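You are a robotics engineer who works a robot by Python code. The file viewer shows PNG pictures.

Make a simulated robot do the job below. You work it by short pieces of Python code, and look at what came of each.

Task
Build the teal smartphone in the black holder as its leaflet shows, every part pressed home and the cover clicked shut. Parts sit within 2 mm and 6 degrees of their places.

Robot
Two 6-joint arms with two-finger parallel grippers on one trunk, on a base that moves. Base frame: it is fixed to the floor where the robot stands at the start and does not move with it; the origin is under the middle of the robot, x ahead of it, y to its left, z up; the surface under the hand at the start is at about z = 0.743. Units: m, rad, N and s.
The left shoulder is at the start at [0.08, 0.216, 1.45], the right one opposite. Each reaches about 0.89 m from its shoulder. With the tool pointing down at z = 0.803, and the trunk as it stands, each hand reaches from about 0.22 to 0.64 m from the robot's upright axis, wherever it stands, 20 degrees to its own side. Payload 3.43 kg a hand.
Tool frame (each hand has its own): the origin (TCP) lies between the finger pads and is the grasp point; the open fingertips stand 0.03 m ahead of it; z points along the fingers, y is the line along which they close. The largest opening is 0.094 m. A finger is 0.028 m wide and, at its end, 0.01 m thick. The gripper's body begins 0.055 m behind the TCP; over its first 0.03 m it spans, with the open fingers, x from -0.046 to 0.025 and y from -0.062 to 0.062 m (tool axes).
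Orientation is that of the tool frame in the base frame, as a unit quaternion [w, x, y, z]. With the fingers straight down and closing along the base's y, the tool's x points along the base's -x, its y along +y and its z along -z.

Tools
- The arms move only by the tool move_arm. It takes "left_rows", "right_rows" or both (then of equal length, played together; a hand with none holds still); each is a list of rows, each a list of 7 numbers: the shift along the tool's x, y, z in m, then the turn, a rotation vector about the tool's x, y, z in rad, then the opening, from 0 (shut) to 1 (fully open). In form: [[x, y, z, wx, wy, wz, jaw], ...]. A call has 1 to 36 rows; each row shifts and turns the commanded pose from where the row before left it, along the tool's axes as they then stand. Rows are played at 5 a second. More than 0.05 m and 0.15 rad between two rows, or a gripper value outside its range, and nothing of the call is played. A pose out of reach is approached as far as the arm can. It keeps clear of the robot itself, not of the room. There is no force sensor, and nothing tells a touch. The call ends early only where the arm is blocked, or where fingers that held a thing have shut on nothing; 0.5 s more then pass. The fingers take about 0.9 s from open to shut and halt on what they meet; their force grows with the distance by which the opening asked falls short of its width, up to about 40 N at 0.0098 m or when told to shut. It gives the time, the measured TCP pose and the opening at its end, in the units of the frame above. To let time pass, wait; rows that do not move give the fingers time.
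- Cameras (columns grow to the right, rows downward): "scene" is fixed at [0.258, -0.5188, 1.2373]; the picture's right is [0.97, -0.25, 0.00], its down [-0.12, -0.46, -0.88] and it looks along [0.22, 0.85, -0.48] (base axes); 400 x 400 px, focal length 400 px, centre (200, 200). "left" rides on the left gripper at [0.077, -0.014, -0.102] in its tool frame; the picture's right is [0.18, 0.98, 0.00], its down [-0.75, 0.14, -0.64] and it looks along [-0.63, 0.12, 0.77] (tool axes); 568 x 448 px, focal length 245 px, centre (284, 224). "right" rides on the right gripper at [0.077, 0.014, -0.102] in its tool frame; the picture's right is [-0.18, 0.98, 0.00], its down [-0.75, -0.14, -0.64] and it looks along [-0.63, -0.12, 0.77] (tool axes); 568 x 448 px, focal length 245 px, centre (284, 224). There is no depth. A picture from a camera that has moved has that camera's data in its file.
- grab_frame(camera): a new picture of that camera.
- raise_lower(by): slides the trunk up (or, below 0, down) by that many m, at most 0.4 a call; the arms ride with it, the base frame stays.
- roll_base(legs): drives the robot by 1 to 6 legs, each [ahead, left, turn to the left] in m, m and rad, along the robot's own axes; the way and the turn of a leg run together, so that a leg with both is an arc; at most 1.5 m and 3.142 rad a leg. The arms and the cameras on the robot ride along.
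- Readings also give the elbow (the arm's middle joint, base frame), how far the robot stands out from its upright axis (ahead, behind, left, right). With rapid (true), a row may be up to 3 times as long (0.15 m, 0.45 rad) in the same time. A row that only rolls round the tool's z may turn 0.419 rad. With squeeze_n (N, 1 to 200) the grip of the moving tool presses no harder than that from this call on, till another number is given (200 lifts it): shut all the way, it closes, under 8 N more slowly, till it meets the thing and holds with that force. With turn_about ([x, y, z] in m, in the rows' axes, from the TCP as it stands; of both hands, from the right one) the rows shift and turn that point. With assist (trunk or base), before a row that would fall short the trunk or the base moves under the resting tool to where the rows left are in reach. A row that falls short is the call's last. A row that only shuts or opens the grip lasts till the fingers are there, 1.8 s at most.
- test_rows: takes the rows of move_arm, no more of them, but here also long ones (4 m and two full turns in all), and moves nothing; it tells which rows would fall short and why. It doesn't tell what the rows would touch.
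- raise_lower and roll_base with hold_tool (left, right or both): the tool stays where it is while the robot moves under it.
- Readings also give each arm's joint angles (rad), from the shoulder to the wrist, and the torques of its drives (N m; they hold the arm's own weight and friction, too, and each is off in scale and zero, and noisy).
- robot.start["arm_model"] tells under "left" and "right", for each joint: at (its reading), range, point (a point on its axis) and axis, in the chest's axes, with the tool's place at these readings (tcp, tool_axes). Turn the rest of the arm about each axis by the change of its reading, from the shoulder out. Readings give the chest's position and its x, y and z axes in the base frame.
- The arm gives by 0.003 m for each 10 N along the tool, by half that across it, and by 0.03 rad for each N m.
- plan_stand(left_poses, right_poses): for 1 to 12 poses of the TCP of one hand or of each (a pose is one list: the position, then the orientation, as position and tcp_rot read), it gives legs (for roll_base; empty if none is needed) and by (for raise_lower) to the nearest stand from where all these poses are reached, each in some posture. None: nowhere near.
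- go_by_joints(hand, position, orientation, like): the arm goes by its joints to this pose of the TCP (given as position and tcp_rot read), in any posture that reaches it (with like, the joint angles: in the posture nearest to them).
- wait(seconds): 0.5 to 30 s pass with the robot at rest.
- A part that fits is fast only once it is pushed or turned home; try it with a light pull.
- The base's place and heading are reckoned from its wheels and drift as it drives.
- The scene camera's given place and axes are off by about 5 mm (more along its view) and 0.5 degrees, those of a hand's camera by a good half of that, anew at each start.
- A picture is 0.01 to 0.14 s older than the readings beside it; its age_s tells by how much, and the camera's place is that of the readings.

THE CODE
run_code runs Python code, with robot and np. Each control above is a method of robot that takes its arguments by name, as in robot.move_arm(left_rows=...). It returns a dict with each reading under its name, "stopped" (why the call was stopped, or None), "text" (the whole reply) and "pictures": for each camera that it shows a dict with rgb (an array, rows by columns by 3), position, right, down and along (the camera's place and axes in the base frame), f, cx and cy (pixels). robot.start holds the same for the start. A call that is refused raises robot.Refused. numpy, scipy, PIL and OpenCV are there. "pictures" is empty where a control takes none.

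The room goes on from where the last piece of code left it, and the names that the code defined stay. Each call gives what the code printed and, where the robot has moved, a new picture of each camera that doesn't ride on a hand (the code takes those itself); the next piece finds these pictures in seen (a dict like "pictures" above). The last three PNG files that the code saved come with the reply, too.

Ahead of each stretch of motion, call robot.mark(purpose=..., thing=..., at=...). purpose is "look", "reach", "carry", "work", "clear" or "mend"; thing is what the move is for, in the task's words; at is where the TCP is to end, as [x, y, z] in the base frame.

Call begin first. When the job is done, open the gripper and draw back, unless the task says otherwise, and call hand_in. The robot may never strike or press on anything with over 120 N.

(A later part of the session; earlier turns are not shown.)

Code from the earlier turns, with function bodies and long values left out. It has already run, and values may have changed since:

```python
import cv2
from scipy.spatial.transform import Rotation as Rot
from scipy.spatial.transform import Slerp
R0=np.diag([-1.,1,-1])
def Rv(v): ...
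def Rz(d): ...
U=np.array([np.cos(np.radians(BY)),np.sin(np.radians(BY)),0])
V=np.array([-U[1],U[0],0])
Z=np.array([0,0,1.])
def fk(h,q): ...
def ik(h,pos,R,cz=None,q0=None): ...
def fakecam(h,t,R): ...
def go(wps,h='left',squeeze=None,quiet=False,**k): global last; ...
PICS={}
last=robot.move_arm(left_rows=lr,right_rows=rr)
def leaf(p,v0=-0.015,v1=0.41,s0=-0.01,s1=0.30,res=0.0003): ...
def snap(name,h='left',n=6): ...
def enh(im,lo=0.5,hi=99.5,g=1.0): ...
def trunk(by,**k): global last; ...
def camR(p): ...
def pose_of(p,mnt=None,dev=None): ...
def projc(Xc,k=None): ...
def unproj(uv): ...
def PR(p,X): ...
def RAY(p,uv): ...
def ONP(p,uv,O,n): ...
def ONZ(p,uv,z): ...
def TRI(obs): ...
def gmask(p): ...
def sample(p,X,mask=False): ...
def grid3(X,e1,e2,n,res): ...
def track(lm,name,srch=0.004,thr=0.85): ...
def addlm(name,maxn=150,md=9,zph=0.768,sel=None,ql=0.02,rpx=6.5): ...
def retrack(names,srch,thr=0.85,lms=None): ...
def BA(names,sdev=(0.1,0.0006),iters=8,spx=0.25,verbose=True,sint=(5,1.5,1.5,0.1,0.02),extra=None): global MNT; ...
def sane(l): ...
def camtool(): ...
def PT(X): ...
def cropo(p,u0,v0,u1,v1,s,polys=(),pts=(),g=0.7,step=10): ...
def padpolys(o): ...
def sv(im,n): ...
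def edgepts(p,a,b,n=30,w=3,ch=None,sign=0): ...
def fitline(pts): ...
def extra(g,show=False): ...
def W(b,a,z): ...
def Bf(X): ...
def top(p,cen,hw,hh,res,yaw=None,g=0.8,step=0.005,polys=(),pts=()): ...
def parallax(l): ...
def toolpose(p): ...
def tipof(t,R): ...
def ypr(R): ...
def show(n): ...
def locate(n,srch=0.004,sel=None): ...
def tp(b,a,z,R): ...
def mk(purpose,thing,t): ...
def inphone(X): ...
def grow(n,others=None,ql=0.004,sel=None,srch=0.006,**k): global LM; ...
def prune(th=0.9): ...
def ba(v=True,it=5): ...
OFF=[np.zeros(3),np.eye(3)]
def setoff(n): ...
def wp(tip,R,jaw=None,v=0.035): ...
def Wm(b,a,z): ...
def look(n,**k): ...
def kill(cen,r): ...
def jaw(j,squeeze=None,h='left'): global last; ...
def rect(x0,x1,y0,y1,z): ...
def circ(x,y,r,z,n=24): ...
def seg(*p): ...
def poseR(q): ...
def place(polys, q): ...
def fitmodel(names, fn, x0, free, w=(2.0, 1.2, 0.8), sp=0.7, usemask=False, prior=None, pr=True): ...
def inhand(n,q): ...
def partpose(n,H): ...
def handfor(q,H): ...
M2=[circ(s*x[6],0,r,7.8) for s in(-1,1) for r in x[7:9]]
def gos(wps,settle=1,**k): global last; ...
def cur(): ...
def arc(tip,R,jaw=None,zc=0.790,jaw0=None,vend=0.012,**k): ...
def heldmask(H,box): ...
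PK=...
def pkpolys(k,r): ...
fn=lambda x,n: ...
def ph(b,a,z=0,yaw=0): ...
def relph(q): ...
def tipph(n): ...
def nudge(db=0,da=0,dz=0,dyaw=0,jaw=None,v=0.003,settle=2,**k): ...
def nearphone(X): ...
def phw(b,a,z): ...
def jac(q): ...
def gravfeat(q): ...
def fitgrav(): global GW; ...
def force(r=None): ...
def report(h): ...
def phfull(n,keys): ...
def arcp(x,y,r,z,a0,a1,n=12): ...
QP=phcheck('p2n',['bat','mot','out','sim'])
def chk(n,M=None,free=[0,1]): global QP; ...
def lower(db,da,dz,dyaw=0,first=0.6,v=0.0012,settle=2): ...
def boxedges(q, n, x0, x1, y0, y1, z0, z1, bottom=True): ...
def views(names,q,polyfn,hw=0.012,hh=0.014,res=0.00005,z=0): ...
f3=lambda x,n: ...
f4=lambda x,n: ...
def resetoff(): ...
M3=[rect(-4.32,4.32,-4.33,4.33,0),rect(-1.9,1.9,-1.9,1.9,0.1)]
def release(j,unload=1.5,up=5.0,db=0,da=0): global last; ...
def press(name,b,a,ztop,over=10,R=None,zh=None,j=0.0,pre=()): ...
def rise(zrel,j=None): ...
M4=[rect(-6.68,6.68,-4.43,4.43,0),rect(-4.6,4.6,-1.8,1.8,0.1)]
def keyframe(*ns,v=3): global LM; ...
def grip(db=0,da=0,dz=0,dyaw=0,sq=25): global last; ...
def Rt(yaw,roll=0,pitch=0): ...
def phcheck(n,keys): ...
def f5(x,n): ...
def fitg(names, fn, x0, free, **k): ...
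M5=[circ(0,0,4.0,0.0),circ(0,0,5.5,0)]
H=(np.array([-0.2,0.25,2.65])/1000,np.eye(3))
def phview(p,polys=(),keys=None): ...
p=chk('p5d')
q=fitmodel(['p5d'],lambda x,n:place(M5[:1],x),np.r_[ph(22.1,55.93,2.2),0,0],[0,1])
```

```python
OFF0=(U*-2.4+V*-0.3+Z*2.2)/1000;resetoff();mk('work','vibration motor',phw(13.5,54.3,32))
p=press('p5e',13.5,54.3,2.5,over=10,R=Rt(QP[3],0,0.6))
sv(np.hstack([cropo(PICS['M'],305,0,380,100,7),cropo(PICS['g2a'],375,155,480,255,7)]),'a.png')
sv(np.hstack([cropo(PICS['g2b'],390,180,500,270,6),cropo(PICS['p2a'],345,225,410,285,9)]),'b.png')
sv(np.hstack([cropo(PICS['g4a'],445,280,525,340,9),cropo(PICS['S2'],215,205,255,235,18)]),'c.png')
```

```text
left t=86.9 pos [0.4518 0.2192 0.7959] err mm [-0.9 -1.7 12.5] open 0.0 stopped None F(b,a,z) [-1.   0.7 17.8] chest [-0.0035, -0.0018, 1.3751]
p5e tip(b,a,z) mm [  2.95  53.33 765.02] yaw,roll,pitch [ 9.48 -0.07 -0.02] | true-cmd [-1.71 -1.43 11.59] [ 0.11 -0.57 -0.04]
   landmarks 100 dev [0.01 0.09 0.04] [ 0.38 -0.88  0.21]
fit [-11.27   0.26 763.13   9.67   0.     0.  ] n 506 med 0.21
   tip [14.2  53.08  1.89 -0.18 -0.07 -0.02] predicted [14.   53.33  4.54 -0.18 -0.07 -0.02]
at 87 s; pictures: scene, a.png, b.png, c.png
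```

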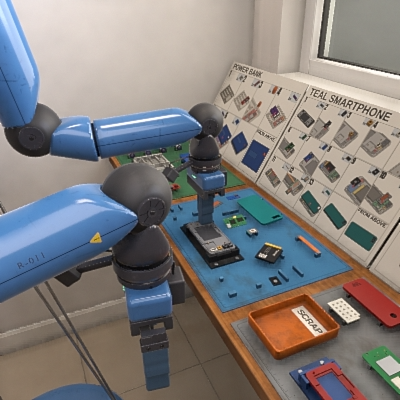

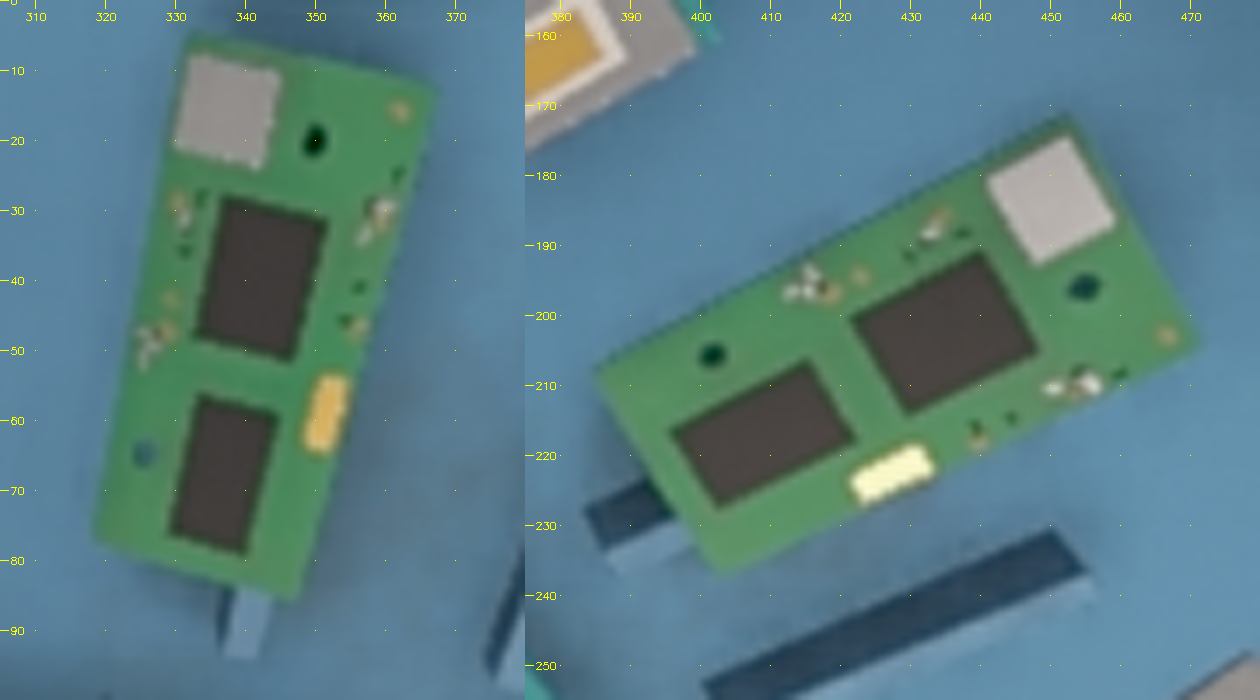

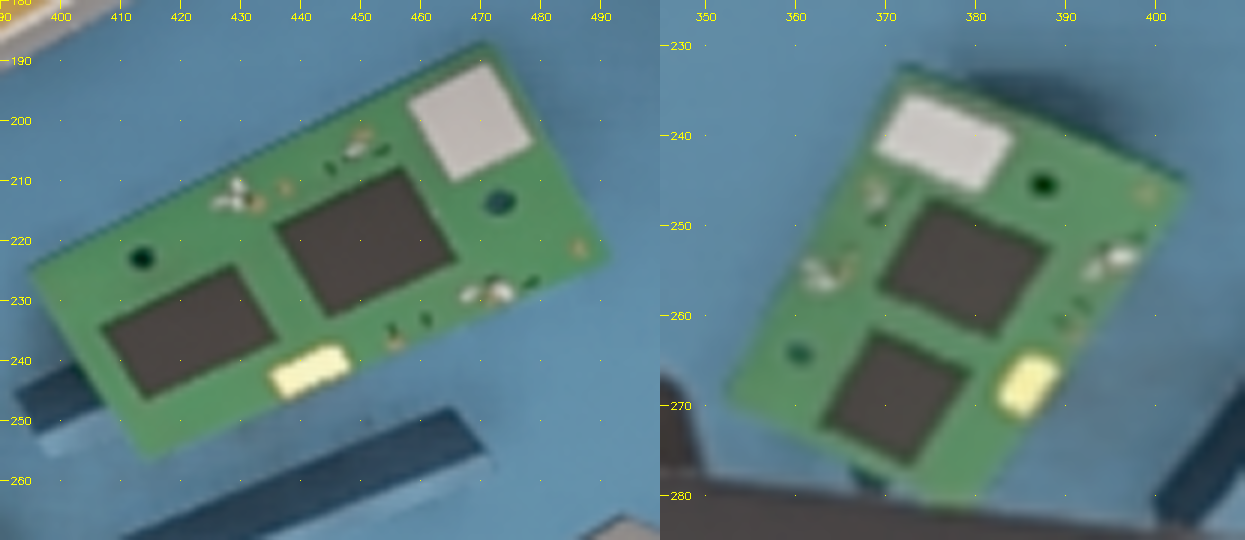

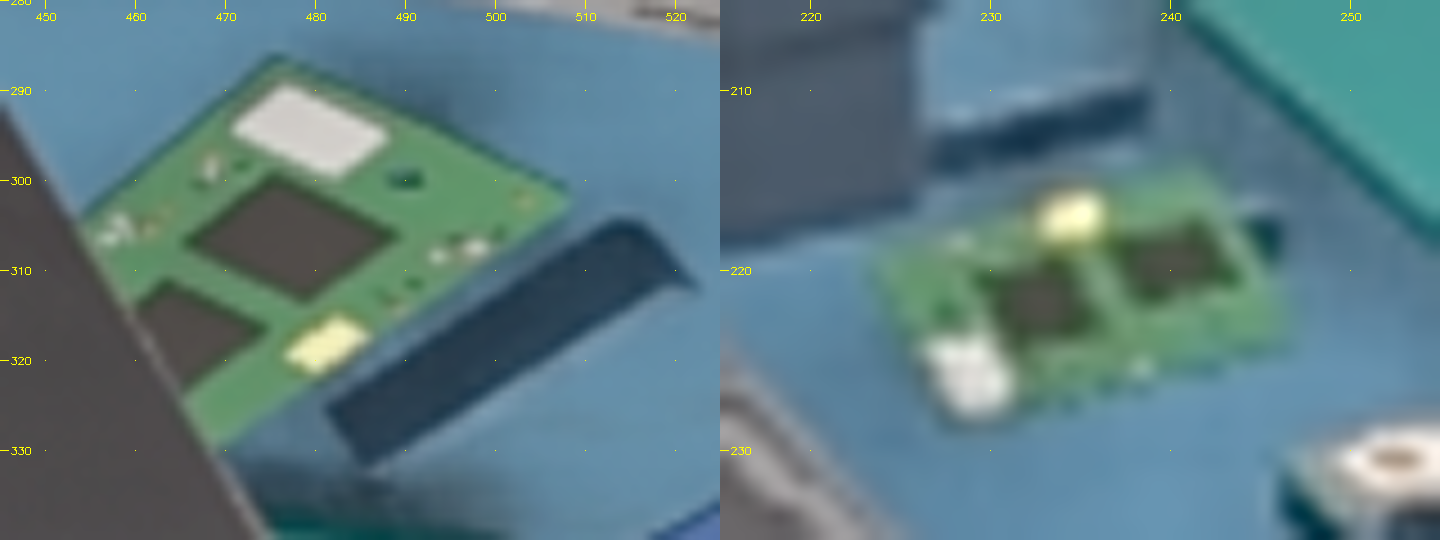

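```python
def T3(**k): 
    X,e=TRI([(n,*uv) for n,uv in k.items()]);print((Bf(X)*1000).round(2),np.abs(e).max());return X
nr=T3(M=(331.5,4.5),g2a=(453,171.5),g2b=(472,186.8),p2a=(372,232.2),g4a=(476,286.5))
nl=T3(M=(367.3,12.5),g2a=(471.5,204.5),g2b=(491.8,223),p2a=(403.8,245.8),g4a=(508.5,302.5))
fl=T3(M=(347.3,85.8),g2a=(403,237.3),g2b=(414.3,256.5))
fr_=T3(M=(318,77),g2a=(384.5,208),g2b=(394.3,225),p2a=(352,269))
h1=T3(M=(349.8,20),g2a=(454.8,196),g2b=(473.2,213.7),p2a=(387.5,245.5),g4a=(490,299.8))
h2=T3(M=(325.5,64.7),g2a=(401.7,205.7),g2b=(413.6,223),p2a=(360.4,264.2))
def quadpose(nr,nl,fl,fr):
    ex=(fl+fr-nl-nr)/2;ey=(nl+fl-nr-fr)/2;M=np.stack([ex/np.linalg.norm(ex),ey/np.linalg.norm(ey),np.cross(ex,ey)/np.linalg.norm(np.cross(ex,ey))],1);u,_,vt=np.linalg.svd(M)
    return np.r_[Bf((nr+nl+fl+fr)/4)*1000,ypr(u@vt@R0)],np.linalg.norm(ex)*500,np.linalg.norm(ey)*500
def loc(q,X): return poseR(q).T@(X-Wm(*q[:3]))*1000
q60,hx,hy=quadpose(nr,nl,fl,fr_);print(q60,hx,hy,loc(q60,h1),loc(q60,h2))
def onpart(q,n,uv,z): return loc(q,ONP(PICS[n],uv,place([np.array([[0,0,z]])],q)[0][0],poseR(q)[:,2]))
c1=[loc(q60,T3(M=a,g2b=b)) for a,b in [((336.7,27.8),(457,207.7)),((346.7,51.8),(444.7,233))]]
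c2=[loc(q60,T3(M=a,g2b=b)) for a,b in [((333.3,56),(429,223.8)),((340,79.3),(414,246.7))]]
print(c1,c2)
def m6(x): return [rect(-x[6],x[6],-x[7],x[7],0),circ(x[8],x[9],x[12],-0.4,12),circ(x[10],x[11],x[12],-0.4,12),rect(*x[13:18]),rect(*x[18:23])]
x6=np.r_[q60,hx,hy,loc(q60,h1)[:2],loc(q60,h2)[:2],1.3,c1[0][0],c1[1][0],c1[0][1],c1[1][1],0.5,c2[0][0],c2[1][0],c2[0][1],c2[1][1],0.5]
x6=fitmodel(['M','g2a','g2b','p2a'],lambda x,n:place(m6(x),x),x6,range(23),usemask=True,w=(1,0.8))
def pview(p,q,hw,hh,res,polys=(),z=0):
    R=poseR(q);c=place([np.array([[0,0,z]])],q)[0][0];nw=int(hw/res);nh=int(hh/res)
    X=c-np.arange(-nw,nw+1)[None,:,None]*res*R[:,1]-np.arange(-nh,nh+1)[:,None,None]*res*R[:,0]
    im=(255*(sample(p,X)/255.)**0.8).astype(np.uint8).copy()
    for a in range(-100,101,5):
        cc=int(round(nw-a/1000/res));rr=int(round(nh-a/1000/res))
        cv2.line(im,(cc,0),(cc,6),(255,255,0));cv2.putText(im,str(a),(cc-8,17),0,0.35,(255,255,0));cv2.line(im,(0,rr),(6,rr),(255,255,0));cv2.putText(im,str(a),(8,rr+4),0,0.35,(255,255,0))
        for b in range(-100,101,5): cv2.drawMarker(im,(cc,int(round(nh-b/1000/res))),(255,255,0),cv2.MARKER_CROSS,2,1)
    for pl in polys:
        Y=ONP(p,PR(p,pl),c,R[:,2])-c;cv2.polylines(im,[np.int32(np.stack([nw-Y@R[:,1]/res,nh-Y@R[:,0]/res],-1)*16)],False,(255,0,0),1,cv2.LINE_AA,4)
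    return im
sv(np.hstack([pview(PICS[n],x6,0.019,0.032,0.0001,place(m6(x6),x6)) for n in ['M','g2b','p2a','g4a']]),'a.png')
QS={n:phcheck(n,['bat','out']) for n in ['D1','p2a','p5a','g5a','p4a','p3a']}
sv(np.vstack([np.hstack([pview(PICS[n],np.r_[Bf(place([np.array([[b,a,0.]])],QS[n])[0][0])*1000,QS[n][3]],0.006,0.006,0.00005) for n in QS]) for b,a in [(17,-38),(-16,-26),(-5,53),(-18,61)]]),'b.png')
for n in QS: print(n,loc(QS[n],pose_of(PICS[n])[0]))
```

```text
[ 53.09  38.1  743.27] 0.2
[ 53.    63.27 755.49] 0.4
[103.41  64.25 755.49] 0.2
[103.81  38.78 743.15] 0.2
[ 59.34  53.11 750.7 ] 0.2
[ 92.45  42.64 745.71] 0.0
[ 78.3272  51.1003 749.349   10.4961  25.8704   0.1324] 25.28715021104684 14.070651844153684 [-18.9611   2.6271   0.1767] [14.0057 -9.3646  0.5331]
[ 65.66  45.02 747.56] 0.1
[ 79.04  56.46 753.09] 0.0
[ 84.5   47.23 748.13] 0.1
[100.04  56.92 752.98] 0.1
[array([-12.7511,  -6.0973,   0.9331]), array([0.7834, 6.4507, 1.033 ])] [array([ 6.1156, -4.0902,  0.6416]), array([21.7863,  6.558 ,  0.9088])]
fit [ 78.41  51.07 749.11  10.4   26.57  -0.12  25.58  14.4  -19.12   3.14  13.88  -8.73   1.32 -13.02   0.92  -6.05   6.85   0.98   6.    21.85  -4.07   6.89
   0.98] n 1259 med 0.09
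fit [-11.7    0.   763.13   9.77   0.     0.  ] n 433 med 0.13
fit [-11.6    0.   763.13   9.82   0.     0.  ] n 444 med 0.10
fit [-11.25   0.13 763.13   9.74   0.     0.  ] n 450 med 0.15
fit [-11.06   0.08 763.13   9.87   0.     0.  ] n 447 med 0.10
fit [-11.28  -0.32 763.13   9.72   0.     0.  ] n 285 med 0.09
fit [-11.57   0.21 763.13   9.84   0.     0.  ] n 344 med 0.10
D1 [-56.6166   2.6685 175.1343]
p2a [-62.275  -64.9882 140.531 ]
p5a [-57.8903  43.1419 135.2076]
g5a [-109.165   117.5981  127.2286]
p4a [-105.8793  -64.5068  137.712 ]
p3a [-87.3461 -62.9743 138.8096]
at 87 s; pictures: a.png, b.png
```

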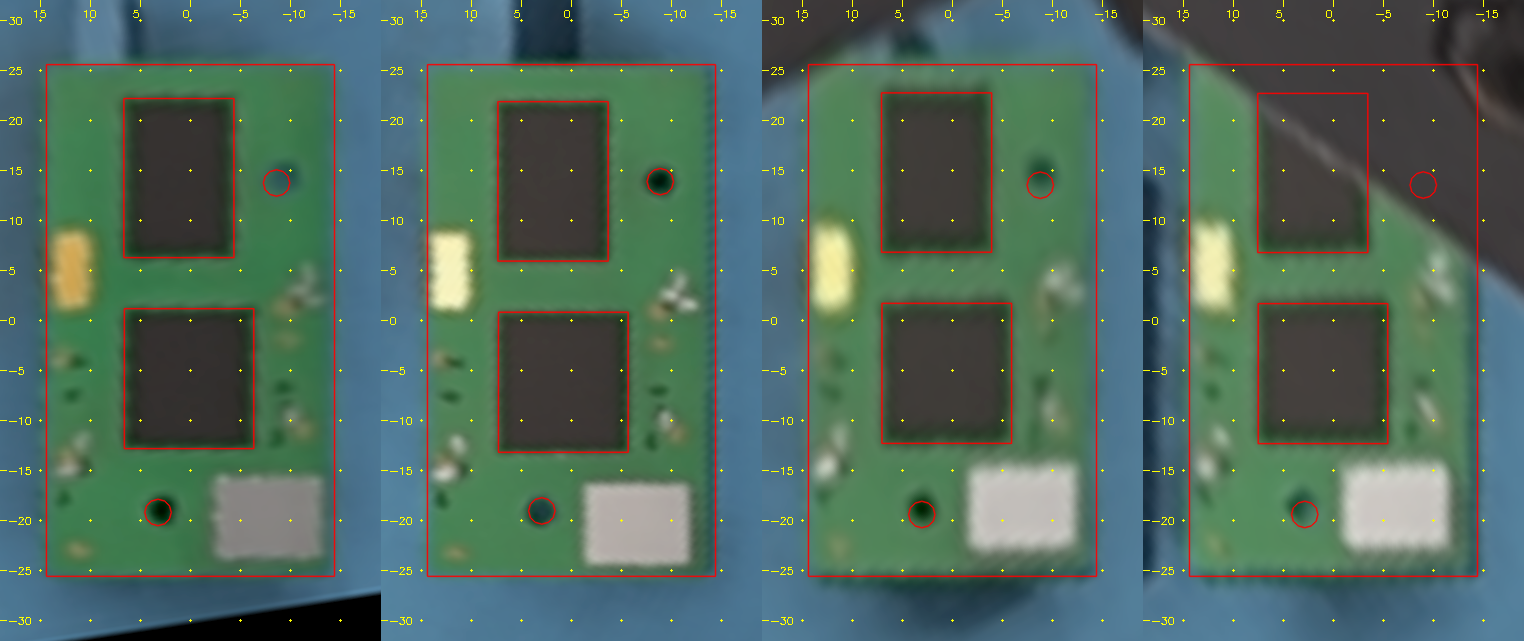

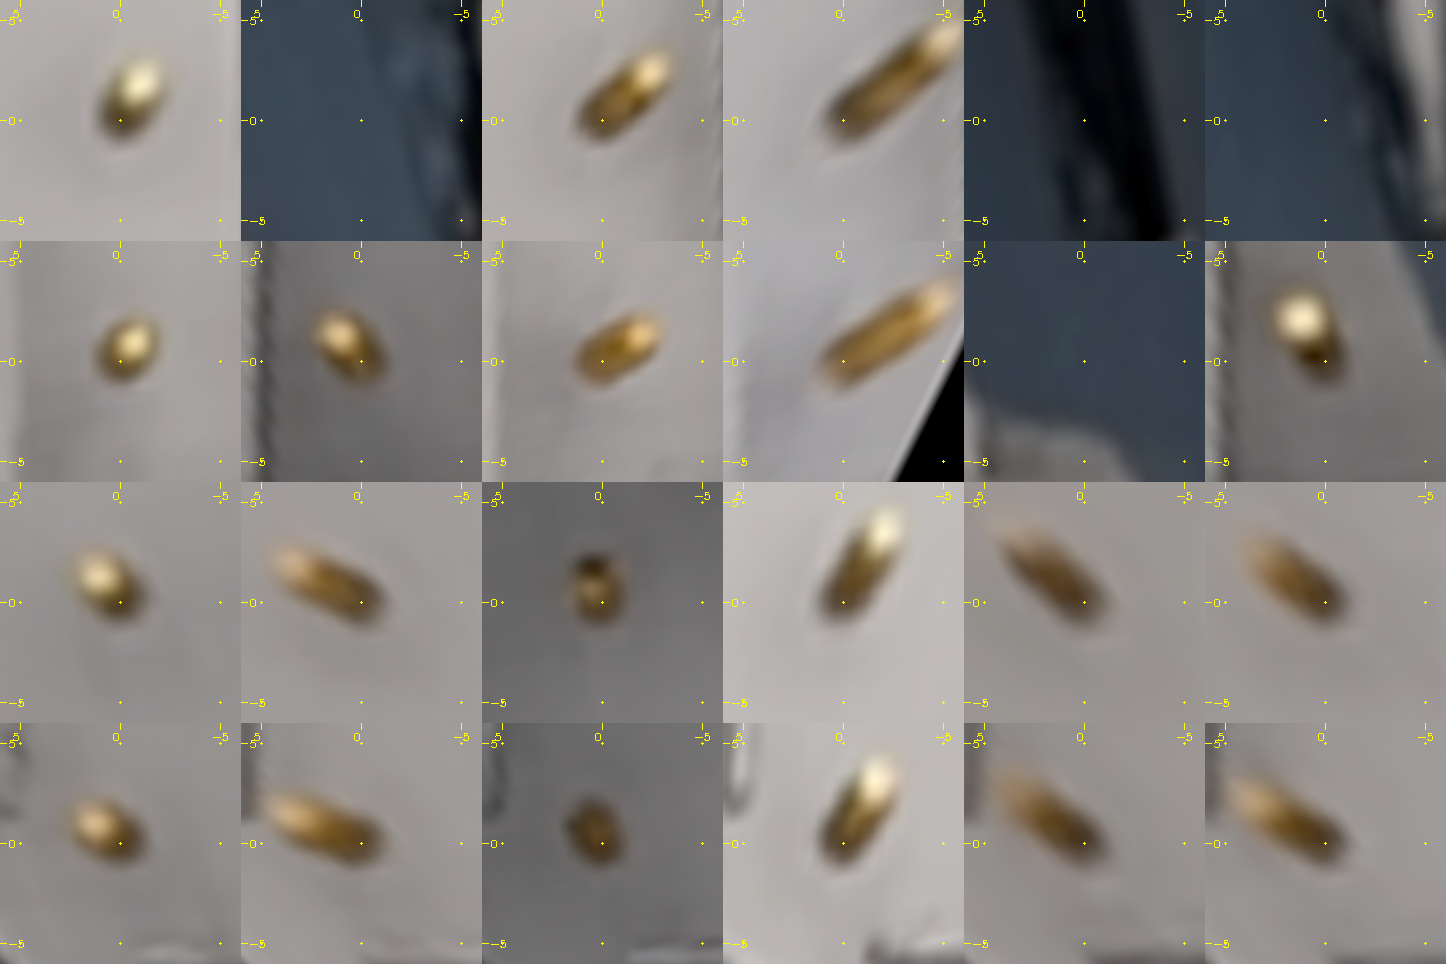

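```python
PINS=[(17.12,-38.02),(-15.88,-26.02),(-4.88,52.98),(-17.88,60.98)]
M6=[rect(*x6[13:18]),rect(*x6[18:23])]
H=(np.array([4.5,0,-5.0])/1000,Rz(90))
tip,R=handfor(x6[:6],H);print(Bf(tip)*1000,ypr(R),ik('left',tip-0.03*R[:,2],R))
mk('reach','main board',tip-0.024*R[:,2])
rise(9)
t0,Ra=cur();Rm=Slerp([0,1],Rot.from_matrix([Ra,R]))([0.08,0.93]).as_matrix()
gos([wp(t0+Z*0.012,Rm[0],0.1),wp(tip-0.03*R[:,2],Rm[1],0.64),wp(tip,R,0.64,0.012)],blend=0.7,settle=2,wmax=0.135)
p=look('g6a');q6=fitmodel(['g6a'],lambda x,n:place(M6,x),x6[:6],[0,1]);h=inhand('g6a',q6);print(h[0]*1000,ypr(h[1]@R0))
sv(cropo(p,0,0,568,330,2,[PR(p,pl) for pl in place(m6(x6),x6)],step=50),'a.png')
```

```text
[ 78.3722  52.857  755.598 ] [-79.5655   0.1262  26.5675] (array([-0.19,  0.36,  0.  ,  1.05, -0.43, -1.59, -1.17]), np.float64(0.0), np.float64(0.41))
left t=87.9 pos [0.4494 0.2201 0.8022] err mm [-3.3 -0.8  2.3] open 0.0 stopped None F(b,a,z) [ 0.   0.2 -0.3] chest [0.0005, 0.0005, 1.3732]
left t=91.4 pos [0.5276 0.2168 0.7836] err mm [-2.4 -2.   3.3] open 0.06 stopped None F(b,a,z) [ 0.8  0.6 -0.3] chest [0.0009, 0.0005, 1.3733]
g6a tip(b,a,z) mm [ 78.12  52.87 755.64] yaw,roll,pitch [-79.39   0.17  26.63] | true-cmd [-2.65 -0.29  2.25] [0.15 0.03 0.32]
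   landmarks 60 dev [0.08 0.08 0.12] [ 1.08 -1.24 -0.48]
fit [ 78.41  51.13 749.11  10.4   26.57  -0.12] n 134 med 0.15
[ 4.4895  0.2464 -5.0549] [89.8391 -0.0659 -0.0413]
at 91 s; pictures: scene, a.png
```

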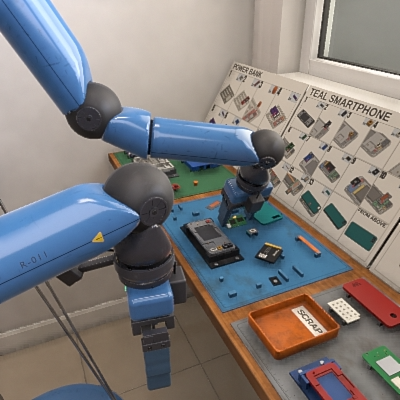

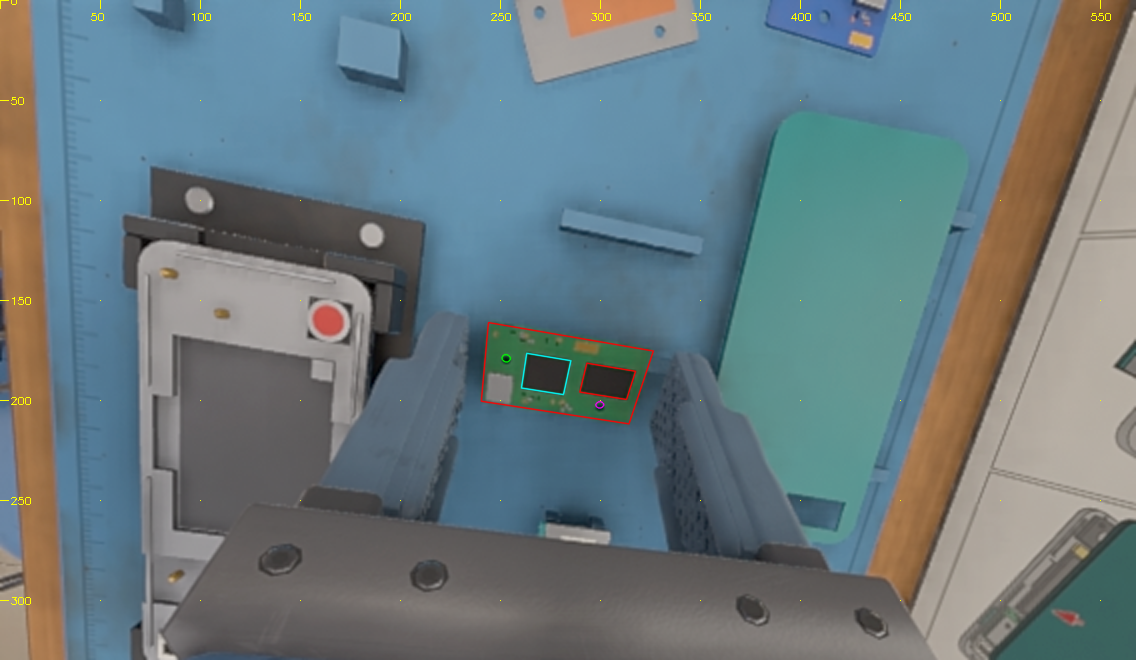

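```python
keyframe('g6a',v=1)
x6=fitmodel(['M','g2a','g2b','p2a','g6a'],lambda x,n:place(m6(x),x),x6,range(23),usemask=True,w=(1,0.8));M6=[rect(*x6[13:18]),rect(*x6[18:23])]
kill(Wm(*x6[:3]),0.032)
def advance(d,jaw=None,dx=0,dy=0,v=0.002,settle=2):
    t,R=cur();gos([wp(t+R@np.array([-dx,dy,d])/1000,R,jaw,v)],settle=settle)
advance(6.9,dy=0.2)
p=look('g6b');q6=fitmodel(['g6b'],lambda x,n:place(M6,x),x6[:6],[0,1]);h=inhand('g6b',q6);print(h[0]*1000,ypr(h[1]@R0))
sv(cropo(p,200,140,380,250,7,[PR(p,pl) for pl in place(m6(x6),x6)]),'a.png')
```

```text
K [244.9008 283.9959 223.9801   0.       0.    ] +- [0.02   0.0481 0.049  0.     0.    ]
mount deg [ 0.14 -0.12  0.12] +- [0.06 0.06 0.03] mm [ 0.88 -1.15  0.03] +- [0.18 0.26 0.52]
g6a 111 med px 0.06 [-0.01  0.01  0.1 ] [ 0.88 -0.86 -0.37]
g6a tip(b,a,z) mm [ 78.15  53.   755.78] yaw,roll,pitch [-79.38   0.23  26.53] | true-cmd [-2.63 -0.16  2.39] [ 0.06 -0.05  0.3 ]
fit [ 78.44  51.19 749.06  10.34  25.62  -0.15  25.6   14.48 -18.94   2.82  13.91  -8.81   1.28 -13.     0.92  -6.14   6.88   0.96   6.01  21.88  -4.13   6.92
   0.99] n 1601 med 0.10
left t=92.9 pos [0.527  0.2206 0.778 ] err mm [-2.6 -1.3  3.9] open 0.06 stopped None F(b,a,z) [0.4 0.2 2.3] chest [0.0003, 0.0004, 1.3733]
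g6b tip(b,a,z) mm [ 78.34  55.69 750.62] yaw,roll,pitch [-79.23   0.43  26.55] | true-cmd [-2.61 -0.56  3.39] [ 0.11 -0.23  0.36]
   landmarks 80 dev [-0.12  0.06  0.04] [ 0.73  0.07 -0.89]
fit [ 78.46  51.21 749.06  10.34  25.62  -0.15] n 134 med 0.13
[4.7029 0.0434 0.6018] [89.6474 -0.929   0.098 ]
at 93 s; pictures: scene, a.png
```

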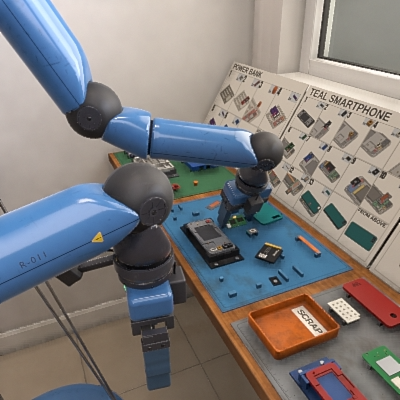

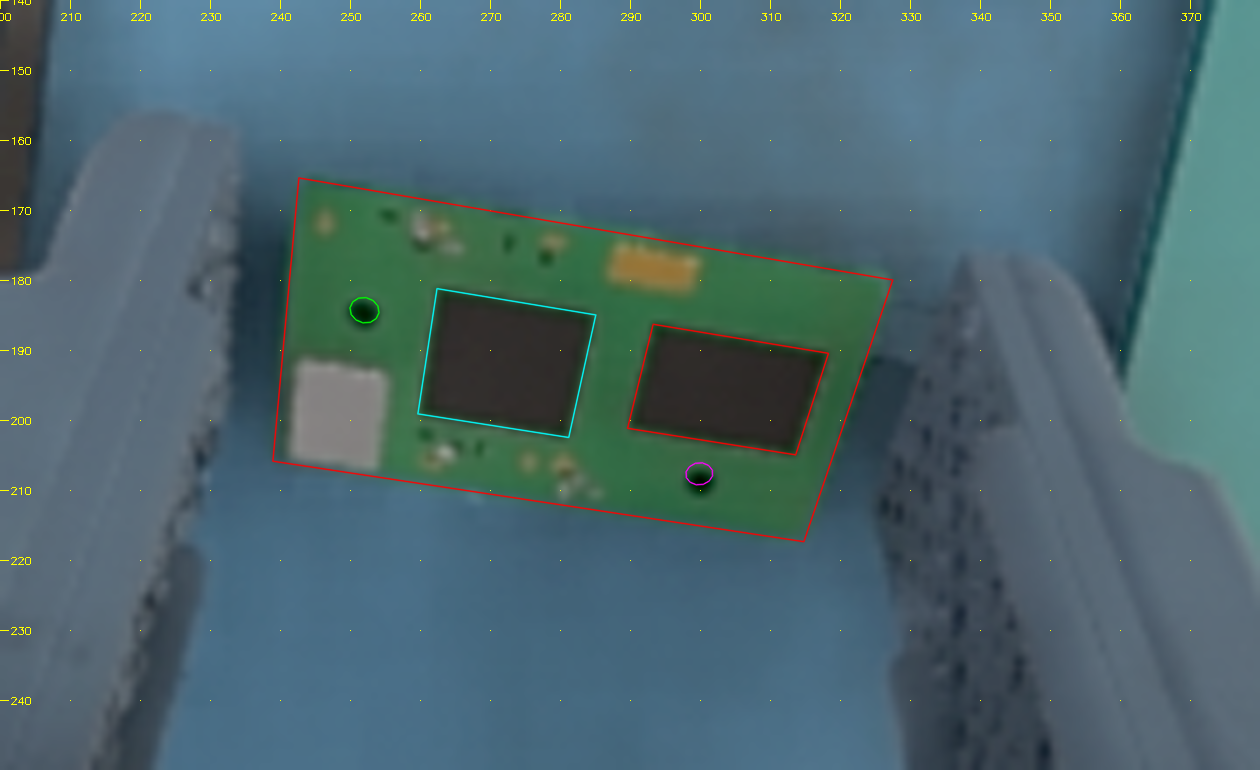

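```python
jaw(0,14)
p=look('g6c');q=fitmodel(['g6c'],lambda x,n:place(M6,x),q6,[0,1,3]);h=inhand('g6c',q);print(h[0]*1000,ypr(h[1]@R0))
sv(cropo(p,200,140,380,250,7,[PR(p,pl) for pl in place(m6(x6),x6)]),'a.png')
```

```text
left t=94.3 pos [0.5272 0.2203 0.7779] err mm [-2.4 -1.6  3.8] open 0.0505 stopped None F(b,a,z) [0.2 0.2 3.4] chest [0.0007, 0.0002, 1.3733]
g6c tip(b,a,z) mm [ 78.37  55.35 750.56] yaw,roll,pitch [-79.47   0.12  26.49] | true-cmd [-2.58 -0.9   3.33] [-0.    0.04  0.26]
   landmarks 80 dev [-0.14  0.18  0.04] [ 0.45 -1.03  0.91]
fit [ 78.64  51.25 749.06  10.49  25.62  -0.15] n 135 med 0.15
[4.3451 0.2153 0.4864] [89.9991 -0.8625 -0.0472]
at 94 s; pictures: scene, a.png
```

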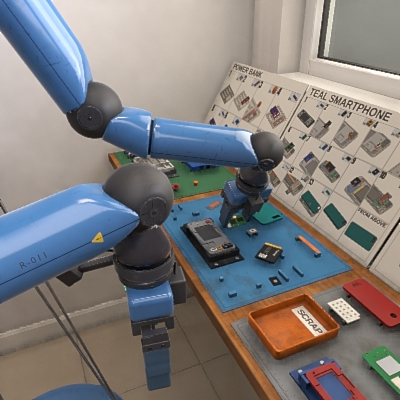

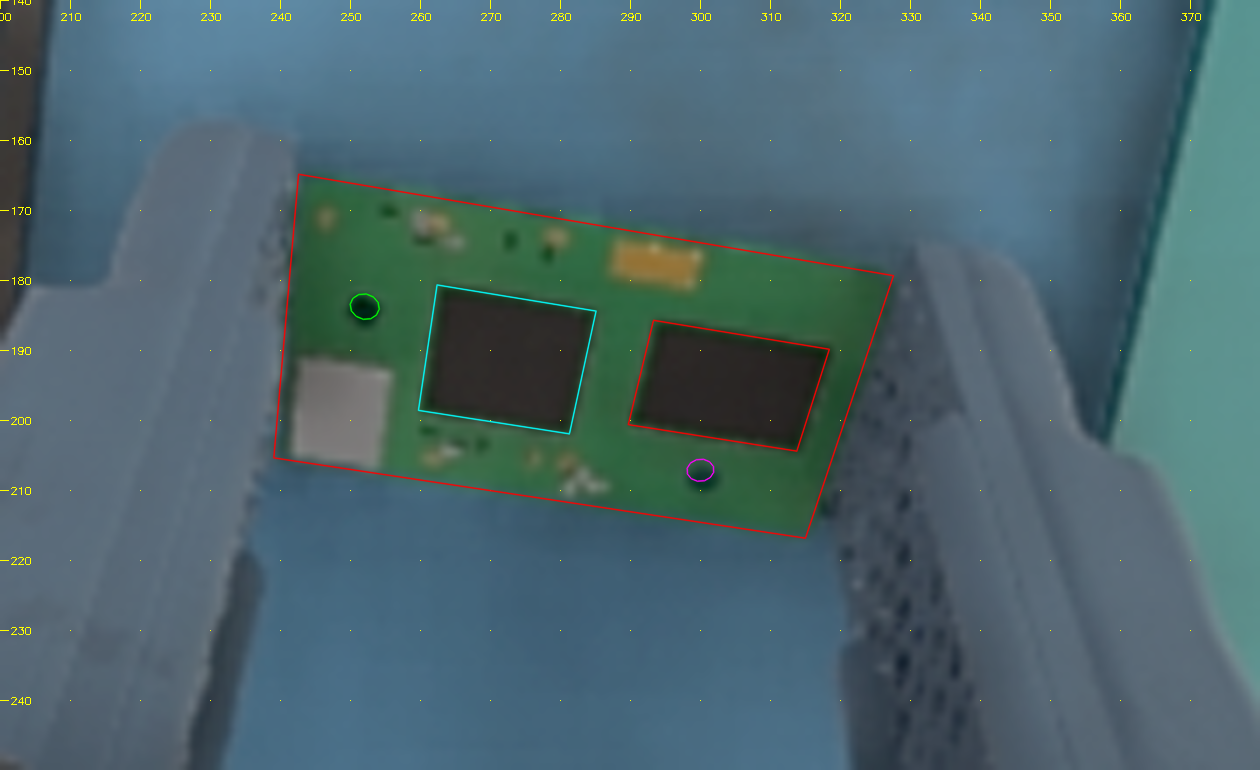

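```python
H=h;HM=heldmask(H,[-27,27,-16,16,-1,2])
OFF0=(U*-2.5+V*-0.6+Z*2.3)/1000;resetoff();OFF[1]=Rv(np.radians([0,0,0.2]))
tip,R=handfor(ph(3.12,-29.02,1.0+6.5),H);mk('carry','main board',tip+Z*0.025)
nudge(0,0,7,v=0.003,settle=0)
p=look('g6d',extra=HM);q=fitmodel(['g6d'],lambda x,n:place(M6,x),partpose('g6d',H),[0,1,2,3]);h=inhand('g6d',q);print(h[0]*1000,ypr(h[1]@R0))
if last['left_opening']>0.049 and np.linalg.norm(h[0]-H[0])<0.0015:
    t0,Ra=cur();Rm=Slerp([0,1],Rot.from_matrix([Ra,R]))([0.35,1]).as_matrix();a=t0.copy();a[2]=0.782;b=tip.copy();b[2]=0.784
    gos([wp(a,Rm[0],0,0.015),wp(b,R,0,0.025),wp(tip,R,0,0.006)],blend=0.7,settle=2)
    KEYS=['bat','out'];p=chk('p6a',M6,[0,1,3])
    print(relph(fitmodel(['p6a'],lambda x,n:place(m6(x6),x),partpose('p6a',H),range(6))))
    sv(phview(p),'b.png')
sv(cropo(p,200,140,380,250,7),'a.png')
```

```text
left t=95.4 pos [0.5267 0.2213 0.7843] err mm [-2.9 -0.6  3.2] open 0.0505 stopped None F(b,a,z) [ 0.2 -0.1  0.1] chest [0.0009, 0.0005, 1.3733]
g6d tip(b,a,z) mm [ 78.3   56.67 756.26] yaw,roll,pitch [-79.37   0.44  26.44] | true-cmd [-2.65  0.42  2.03] [ 0.01 -0.26  0.21]
   landmarks 88 dev [-0.03 -0.03  0.03] [-0.53 -0.36 -0.37]
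fit [ 78.5   52.64 755.61  10.53  25.58  -0.44] n 136 med 0.14
[3.8955 0.1438 1.2169] [90.015  -0.8619 -0.0148]
left t=97.9 pos [0.4524 0.1408 0.8002] err mm [-2.9 -0.3  2.3] open 0.0505 stopped None F(b,a,z) [ 0.5 -0.3 -0.7] chest [0.0007, 0.0006, 1.3733]
p6a tip(b,a,z) mm [ -9.31 -24.12 769.56] yaw,roll,pitch [-80.11  -0.05   1.11] | true-cmd [-3.42 -0.31  1.66] [0.24 0.05 0.42]
   landmarks 28 dev [0.04 0.05 0.02] [-0.46 -0.17 -0.36]
fit [-11.41   0.28 763.13   9.8    0.     0.  ] n 403 med 0.11
   tip [  2.06 -24.41   6.43 -89.92  -0.05   1.11] predicted [  2.28 -28.76   6.84   0.08   0.25   0.  ]
   seen [  2.31 -28.73   6.84  -0.     0.25   0.  ]
fit [ -9.13 -27.92 770.89   9.65  -0.88   0.09] n 355 med 0.18
[  2.22 -28.21   7.76  -0.16  -0.88   0.09]
at 98 s; pictures: scene, b.png, a.png
```

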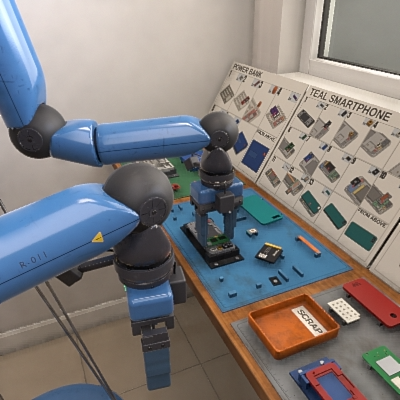

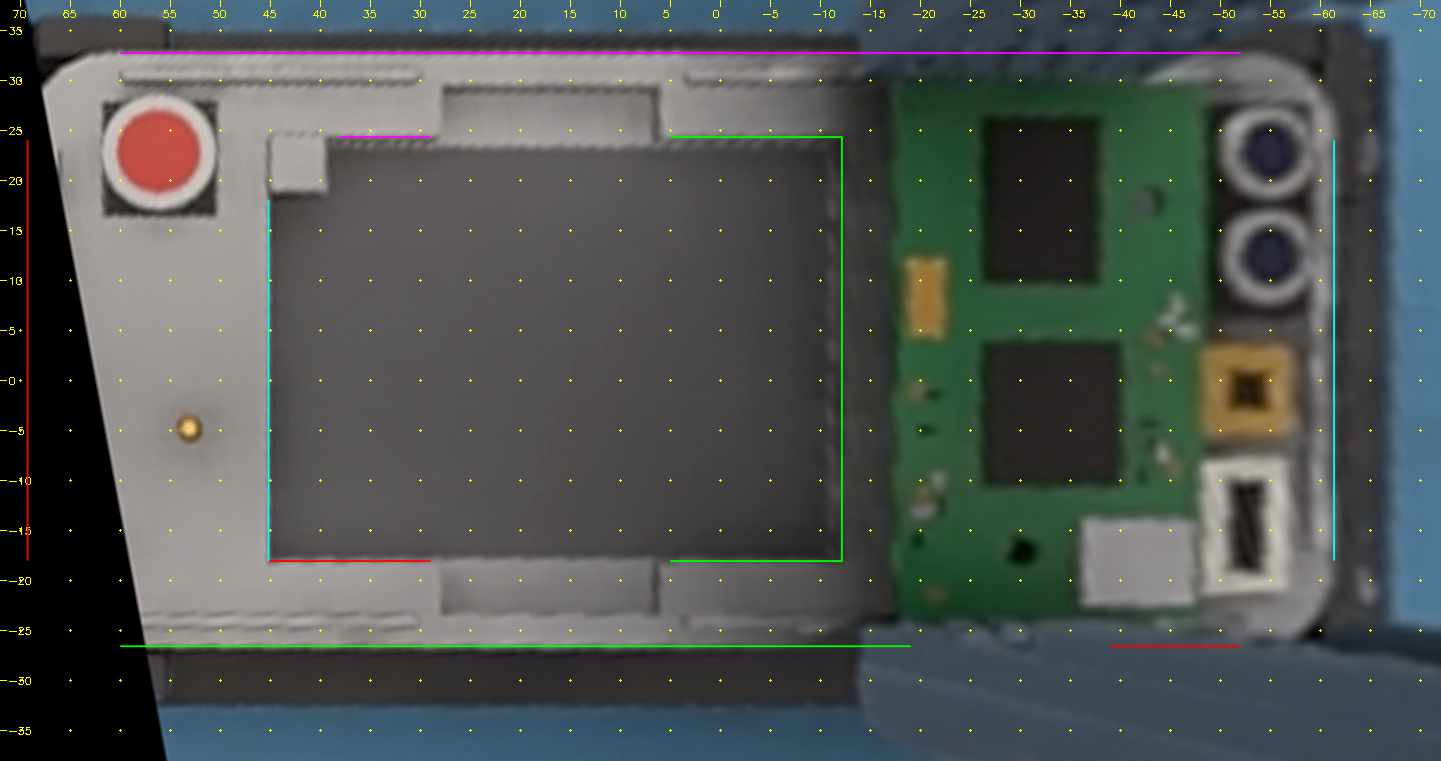

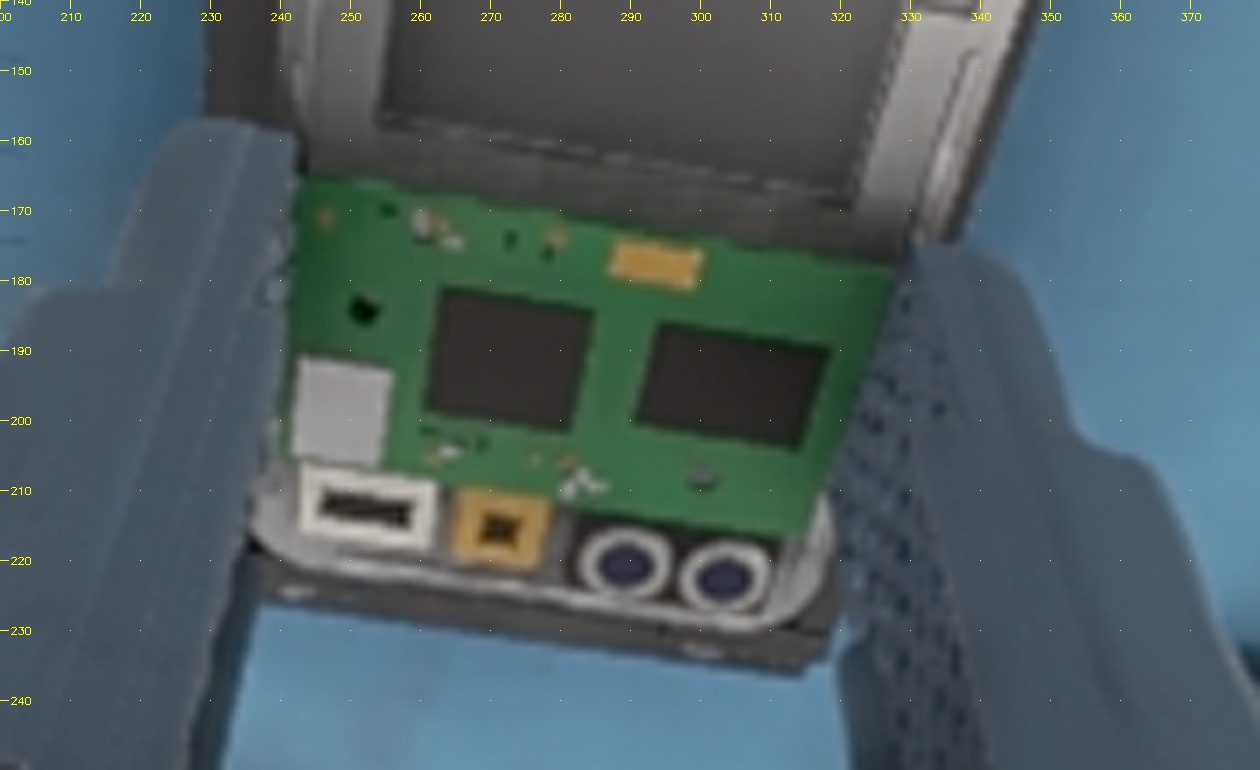

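```python
keyframe('p6a',v=1)
print(inhand('g6b',fitmodel(['g6b'],lambda x,n:place(M6,x),q6,[0,1,2,3]))[0]*1000,inhand('g6b',q6)[0]*1000)
print(inhand('p6a',fitmodel(['p6a'],lambda x,n:place(M6,x),partpose('p6a',H),[0,1,2,3]))[0]*1000)
QP=phcheck('p6a',KEYS);print(phfull('p6a',KEYS))
r=relph(fitmodel(['p6a'],lambda x,n:place(M6,x),partpose('p6a',H),[0,1,3]));print(r)
for M,t in [(M3,(-0.77,-50.62,2.8)),(M4,(-14.55,-50.64,1.9)),(M2,(16.73,-50.66,-2.25)),(M5,(22.1,55.93,1.8))]:
    Qk=QP;o=[]
    for n in ['p6a','p5a','p4c']:
        QP=fitmodel([n],lambda x,n:place(sum([pkpolys(k,PK[k]) for k in KEYS],[]),x),Qk,[0,1,3],usemask=True,pr=False)
        o.append(relph(fitmodel([n],lambda x,n:place(M,x),np.r_[ph(*t),0,0],[0,1],pr=False))[:3])
    QP=Qk;print(t,o)
```

```text
K [244.9007 283.9977 223.9806   0.       0.    ] +- [0.0199 0.0475 0.0487 0.     0.    ]
mount deg [ 0.14 -0.12  0.12] +- [0.05 0.06 0.03] mm [ 0.88 -1.14  0.09] +- [0.17 0.25 0.48]
p6a 52 med px 0.07 [0.01 0.04 0.02] [-0.38  0.   -0.33]
p6a tip(b,a,z) mm [ -9.21 -24.06 769.65] yaw,roll,pitch [-80.12  -0.05   1.07] | true-cmd [-3.33 -0.25  1.74] [0.2  0.04 0.41]
fit [ 78.43  51.22 749.25  10.32  25.62  -0.15] n 136 med 0.15
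[4.6108 0.0156 0.7739] [4.703  0.0433 0.6018]
fit [ -9.07 -27.87 770.97   9.84   0.21   0.01] n 136 med 0.15
[3.7811 0.1281 1.395 ]
fit [-11.31   0.29 763.13   9.8    0.     0.  ] n 407 med 0.10
fit [-11.31   0.3  763.25   9.82   0.24   0.1 ] n 411 med 0.10
[-11.3144   0.3026 763.2504   9.8214   0.2422   0.0993]
fit [ -8.96 -28.4  770.05   9.81   0.21   0.01] n 135 med 0.15
[  2.3  -28.7    6.92   0.01   0.21   0.01]
(-0.77, -50.62, 2.8) [array([ -1.2 , -50.66,   2.8 ]), array([ -0.95, -50.45,   2.8 ]), array([ -0.83, -50.  ,   2.8 ])]
(-14.55, -50.64, 1.9) [array([-14.5, -51.2,   1.9]), array([-14.12, -51.03,   1.9 ]), array([-14.4 , -50.14,   1.9 ])]
(16.73, -50.66, -2.25) [array([ 16.5 , -50.63,  -2.25]), array([ 16.54, -50.5 ,  -2.25]), array([ 16.47, -50.87,  -2.25])]
(22.1, 55.93, 1.8) [array([22.39, 56.09,  1.8 ]), array([21.71, 56.4 ,  1.8 ]), array([20.53, 54.42,  1.8 ])]
at 98 s; pictures: none, as the robot has not moved
```

```python
H=(np.array([3.95,0.15,1.1])/1000,H[1])
nudge(0.7,-0.65,-1.3,v=0.001);p=chk('p6b',M6,[0,1,3])
```

```text
left t=98.8 pos [0.455  0.14   0.7995] err mm [-1.1 -0.6  2.9] open 0.0505 stopped None F(b,a,z) [ 0.1 -0.1 -0.5] chest [0.0009, 0.0006, 1.3733]
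p6b tip(b,a,z) mm [ -7.56 -24.73 768.94] yaw,roll,pitch [-80.13  -0.05   1.09] | true-cmd [-2.38 -0.27  2.33] [0.22 0.04 0.4 ]
   landmarks 47 dev [-0.01  0.03  0.1 ] [-1.32  0.27  0.99]
fit [-11.3    0.27 763.13   9.81   0.     0.  ] n 409 med 0.10
   tip [  3.69 -25.     5.81 -89.94  -0.05   1.09] predicted [  3.85 -28.97   6.83   0.05   0.23   0.01]
   seen [  3.86 -28.98   6.83   0.01   0.23   0.01]
at 99 s; pictures: scene
```

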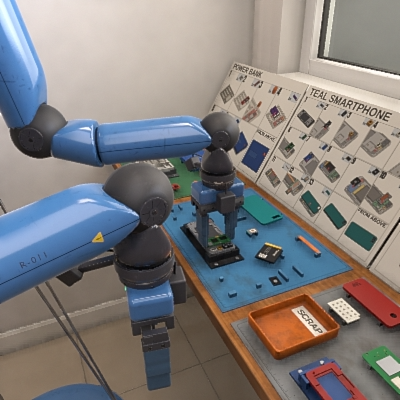

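```python
lower(-0.72,-0.03,3.2,first=0.4,v=0.001);p=chk('p6c',M6,[0,1,3])
print(inhand('p6c',fitmodel(['p6c'],lambda x,n:place(M6,x),partpose('p6c',H),[0,1,2,3]))[0]*1000)
sv(cropo(p,220,150,350,240,9),'a.png')
```

```text
left t=100.3 pos [0.4527 0.1407 0.7966] err mm [-2.7  0.3  3.2] open 0.0505 stopped None F(b,a,z) [ 0.5 -0.2 -0.2] chest [0.001, 0.0006, 1.3733]
p6c tip(b,a,z) mm [ -8.01 -24.37 766.12] yaw,roll,pitch [-80.13  -0.05   1.08] | true-cmd [-2.1   0.12  2.71] [0.22 0.04 0.4 ]
   landmarks 46 dev [-0.04 -0.02  0.05] [-0.73 -0.13 -0.74]
fit [-11.31   0.3  763.13   9.79   0.     0.  ] n 390 med 0.11
   tip [  3.26 -24.68   2.99 -89.92  -0.05   1.08] predicted [  3.42 -28.65   4.01   0.08   0.22   0.  ]
   seen [  3.43 -28.66   4.01   0.05   0.22   0.  ]
fit [ -7.86 -28.18 767.43   9.84   0.22   0.  ] n 136 med 0.15
[3.7803 0.1285 1.3844]
at 100 s; pictures: scene, a.png
```

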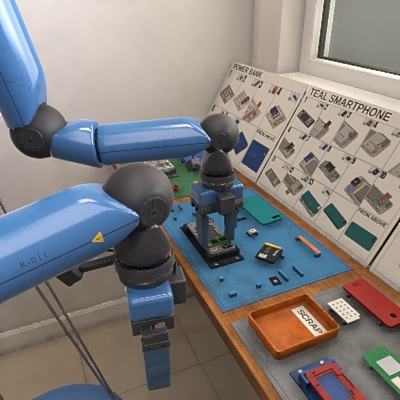

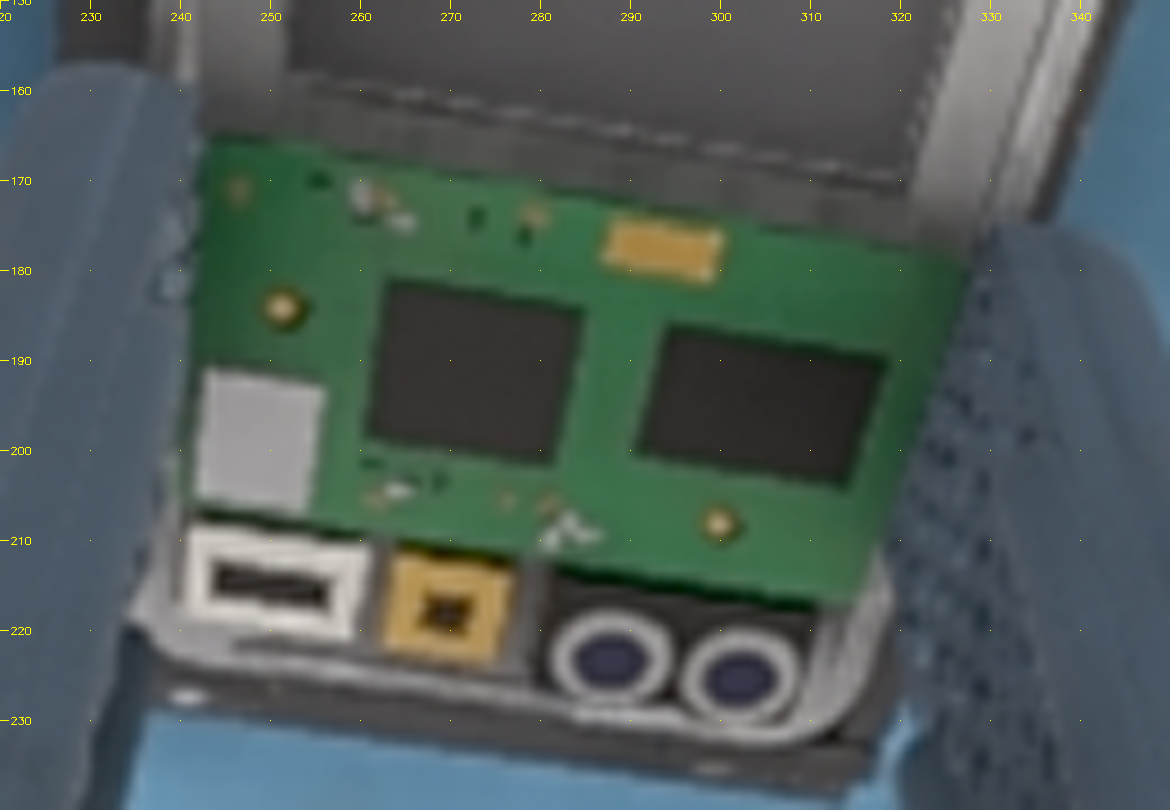

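```python
lower(-0.25,-0.2,1.2,first=0.3,v=0.001,settle=0)
mk('clear','main board',np.array(last['left_position'])+Z*0.005)
release(0.59,0.0,5.0);p=chk('p6d')
q=fitmodel(['p6d'],lambda x,n:place(M6,x),np.r_[ph(3.12,-29.02,1.0),0,0],[0,1,2,3]);print(relph(q))
sv(cropo(p,220,150,350,240,9,[PR(p,pl) for pl in place(M6,ph(3.12,-29.02,1.0))]),'a.png')
```

```text
left t=101.0 pos [0.4529 0.1401 0.7963] err mm [-2.3 -0.1  4.1] open 0.0505 stopped None F(b,a,z) [0.1 0.9 1.8] chest [0.0007, 0.0007, 1.3733]
left t=102.7 pos [0.4534 0.1393 0.7983] err mm [-1.8 -0.9  1.1] open 0.0558 stopped None F(b,a,z) [-0.  -0.  -0.5] chest [0.0009, 0.0006, 1.3733]
p6d tip(b,a,z) mm [ -8.36 -25.18 768.78] yaw,roll,pitch [-80.61  -0.01   1.09] | true-cmd [-2.21 -0.49  1.57] [ 0.23 -0.   -0.08]
   landmarks 44 dev [-0.02 -0.04  0.02] [-0.54 -0.   -1.77]
fit [-11.36  -0.28 763.13   9.82   0.     0.  ] n 424 med 0.15
   tip [  2.95 -24.91   5.65 -90.43  -0.01   1.09] predicted [  3.07 -28.88   6.68  -0.43   0.23  -0.04]
fit [ -7.99 -28.98 764.48   9.84   0.     0.  ] n 136 med 0.10
[  3.3  -28.71   1.35   0.01   0.     0.  ]
at 103 s; pictures: scene, a.png
```

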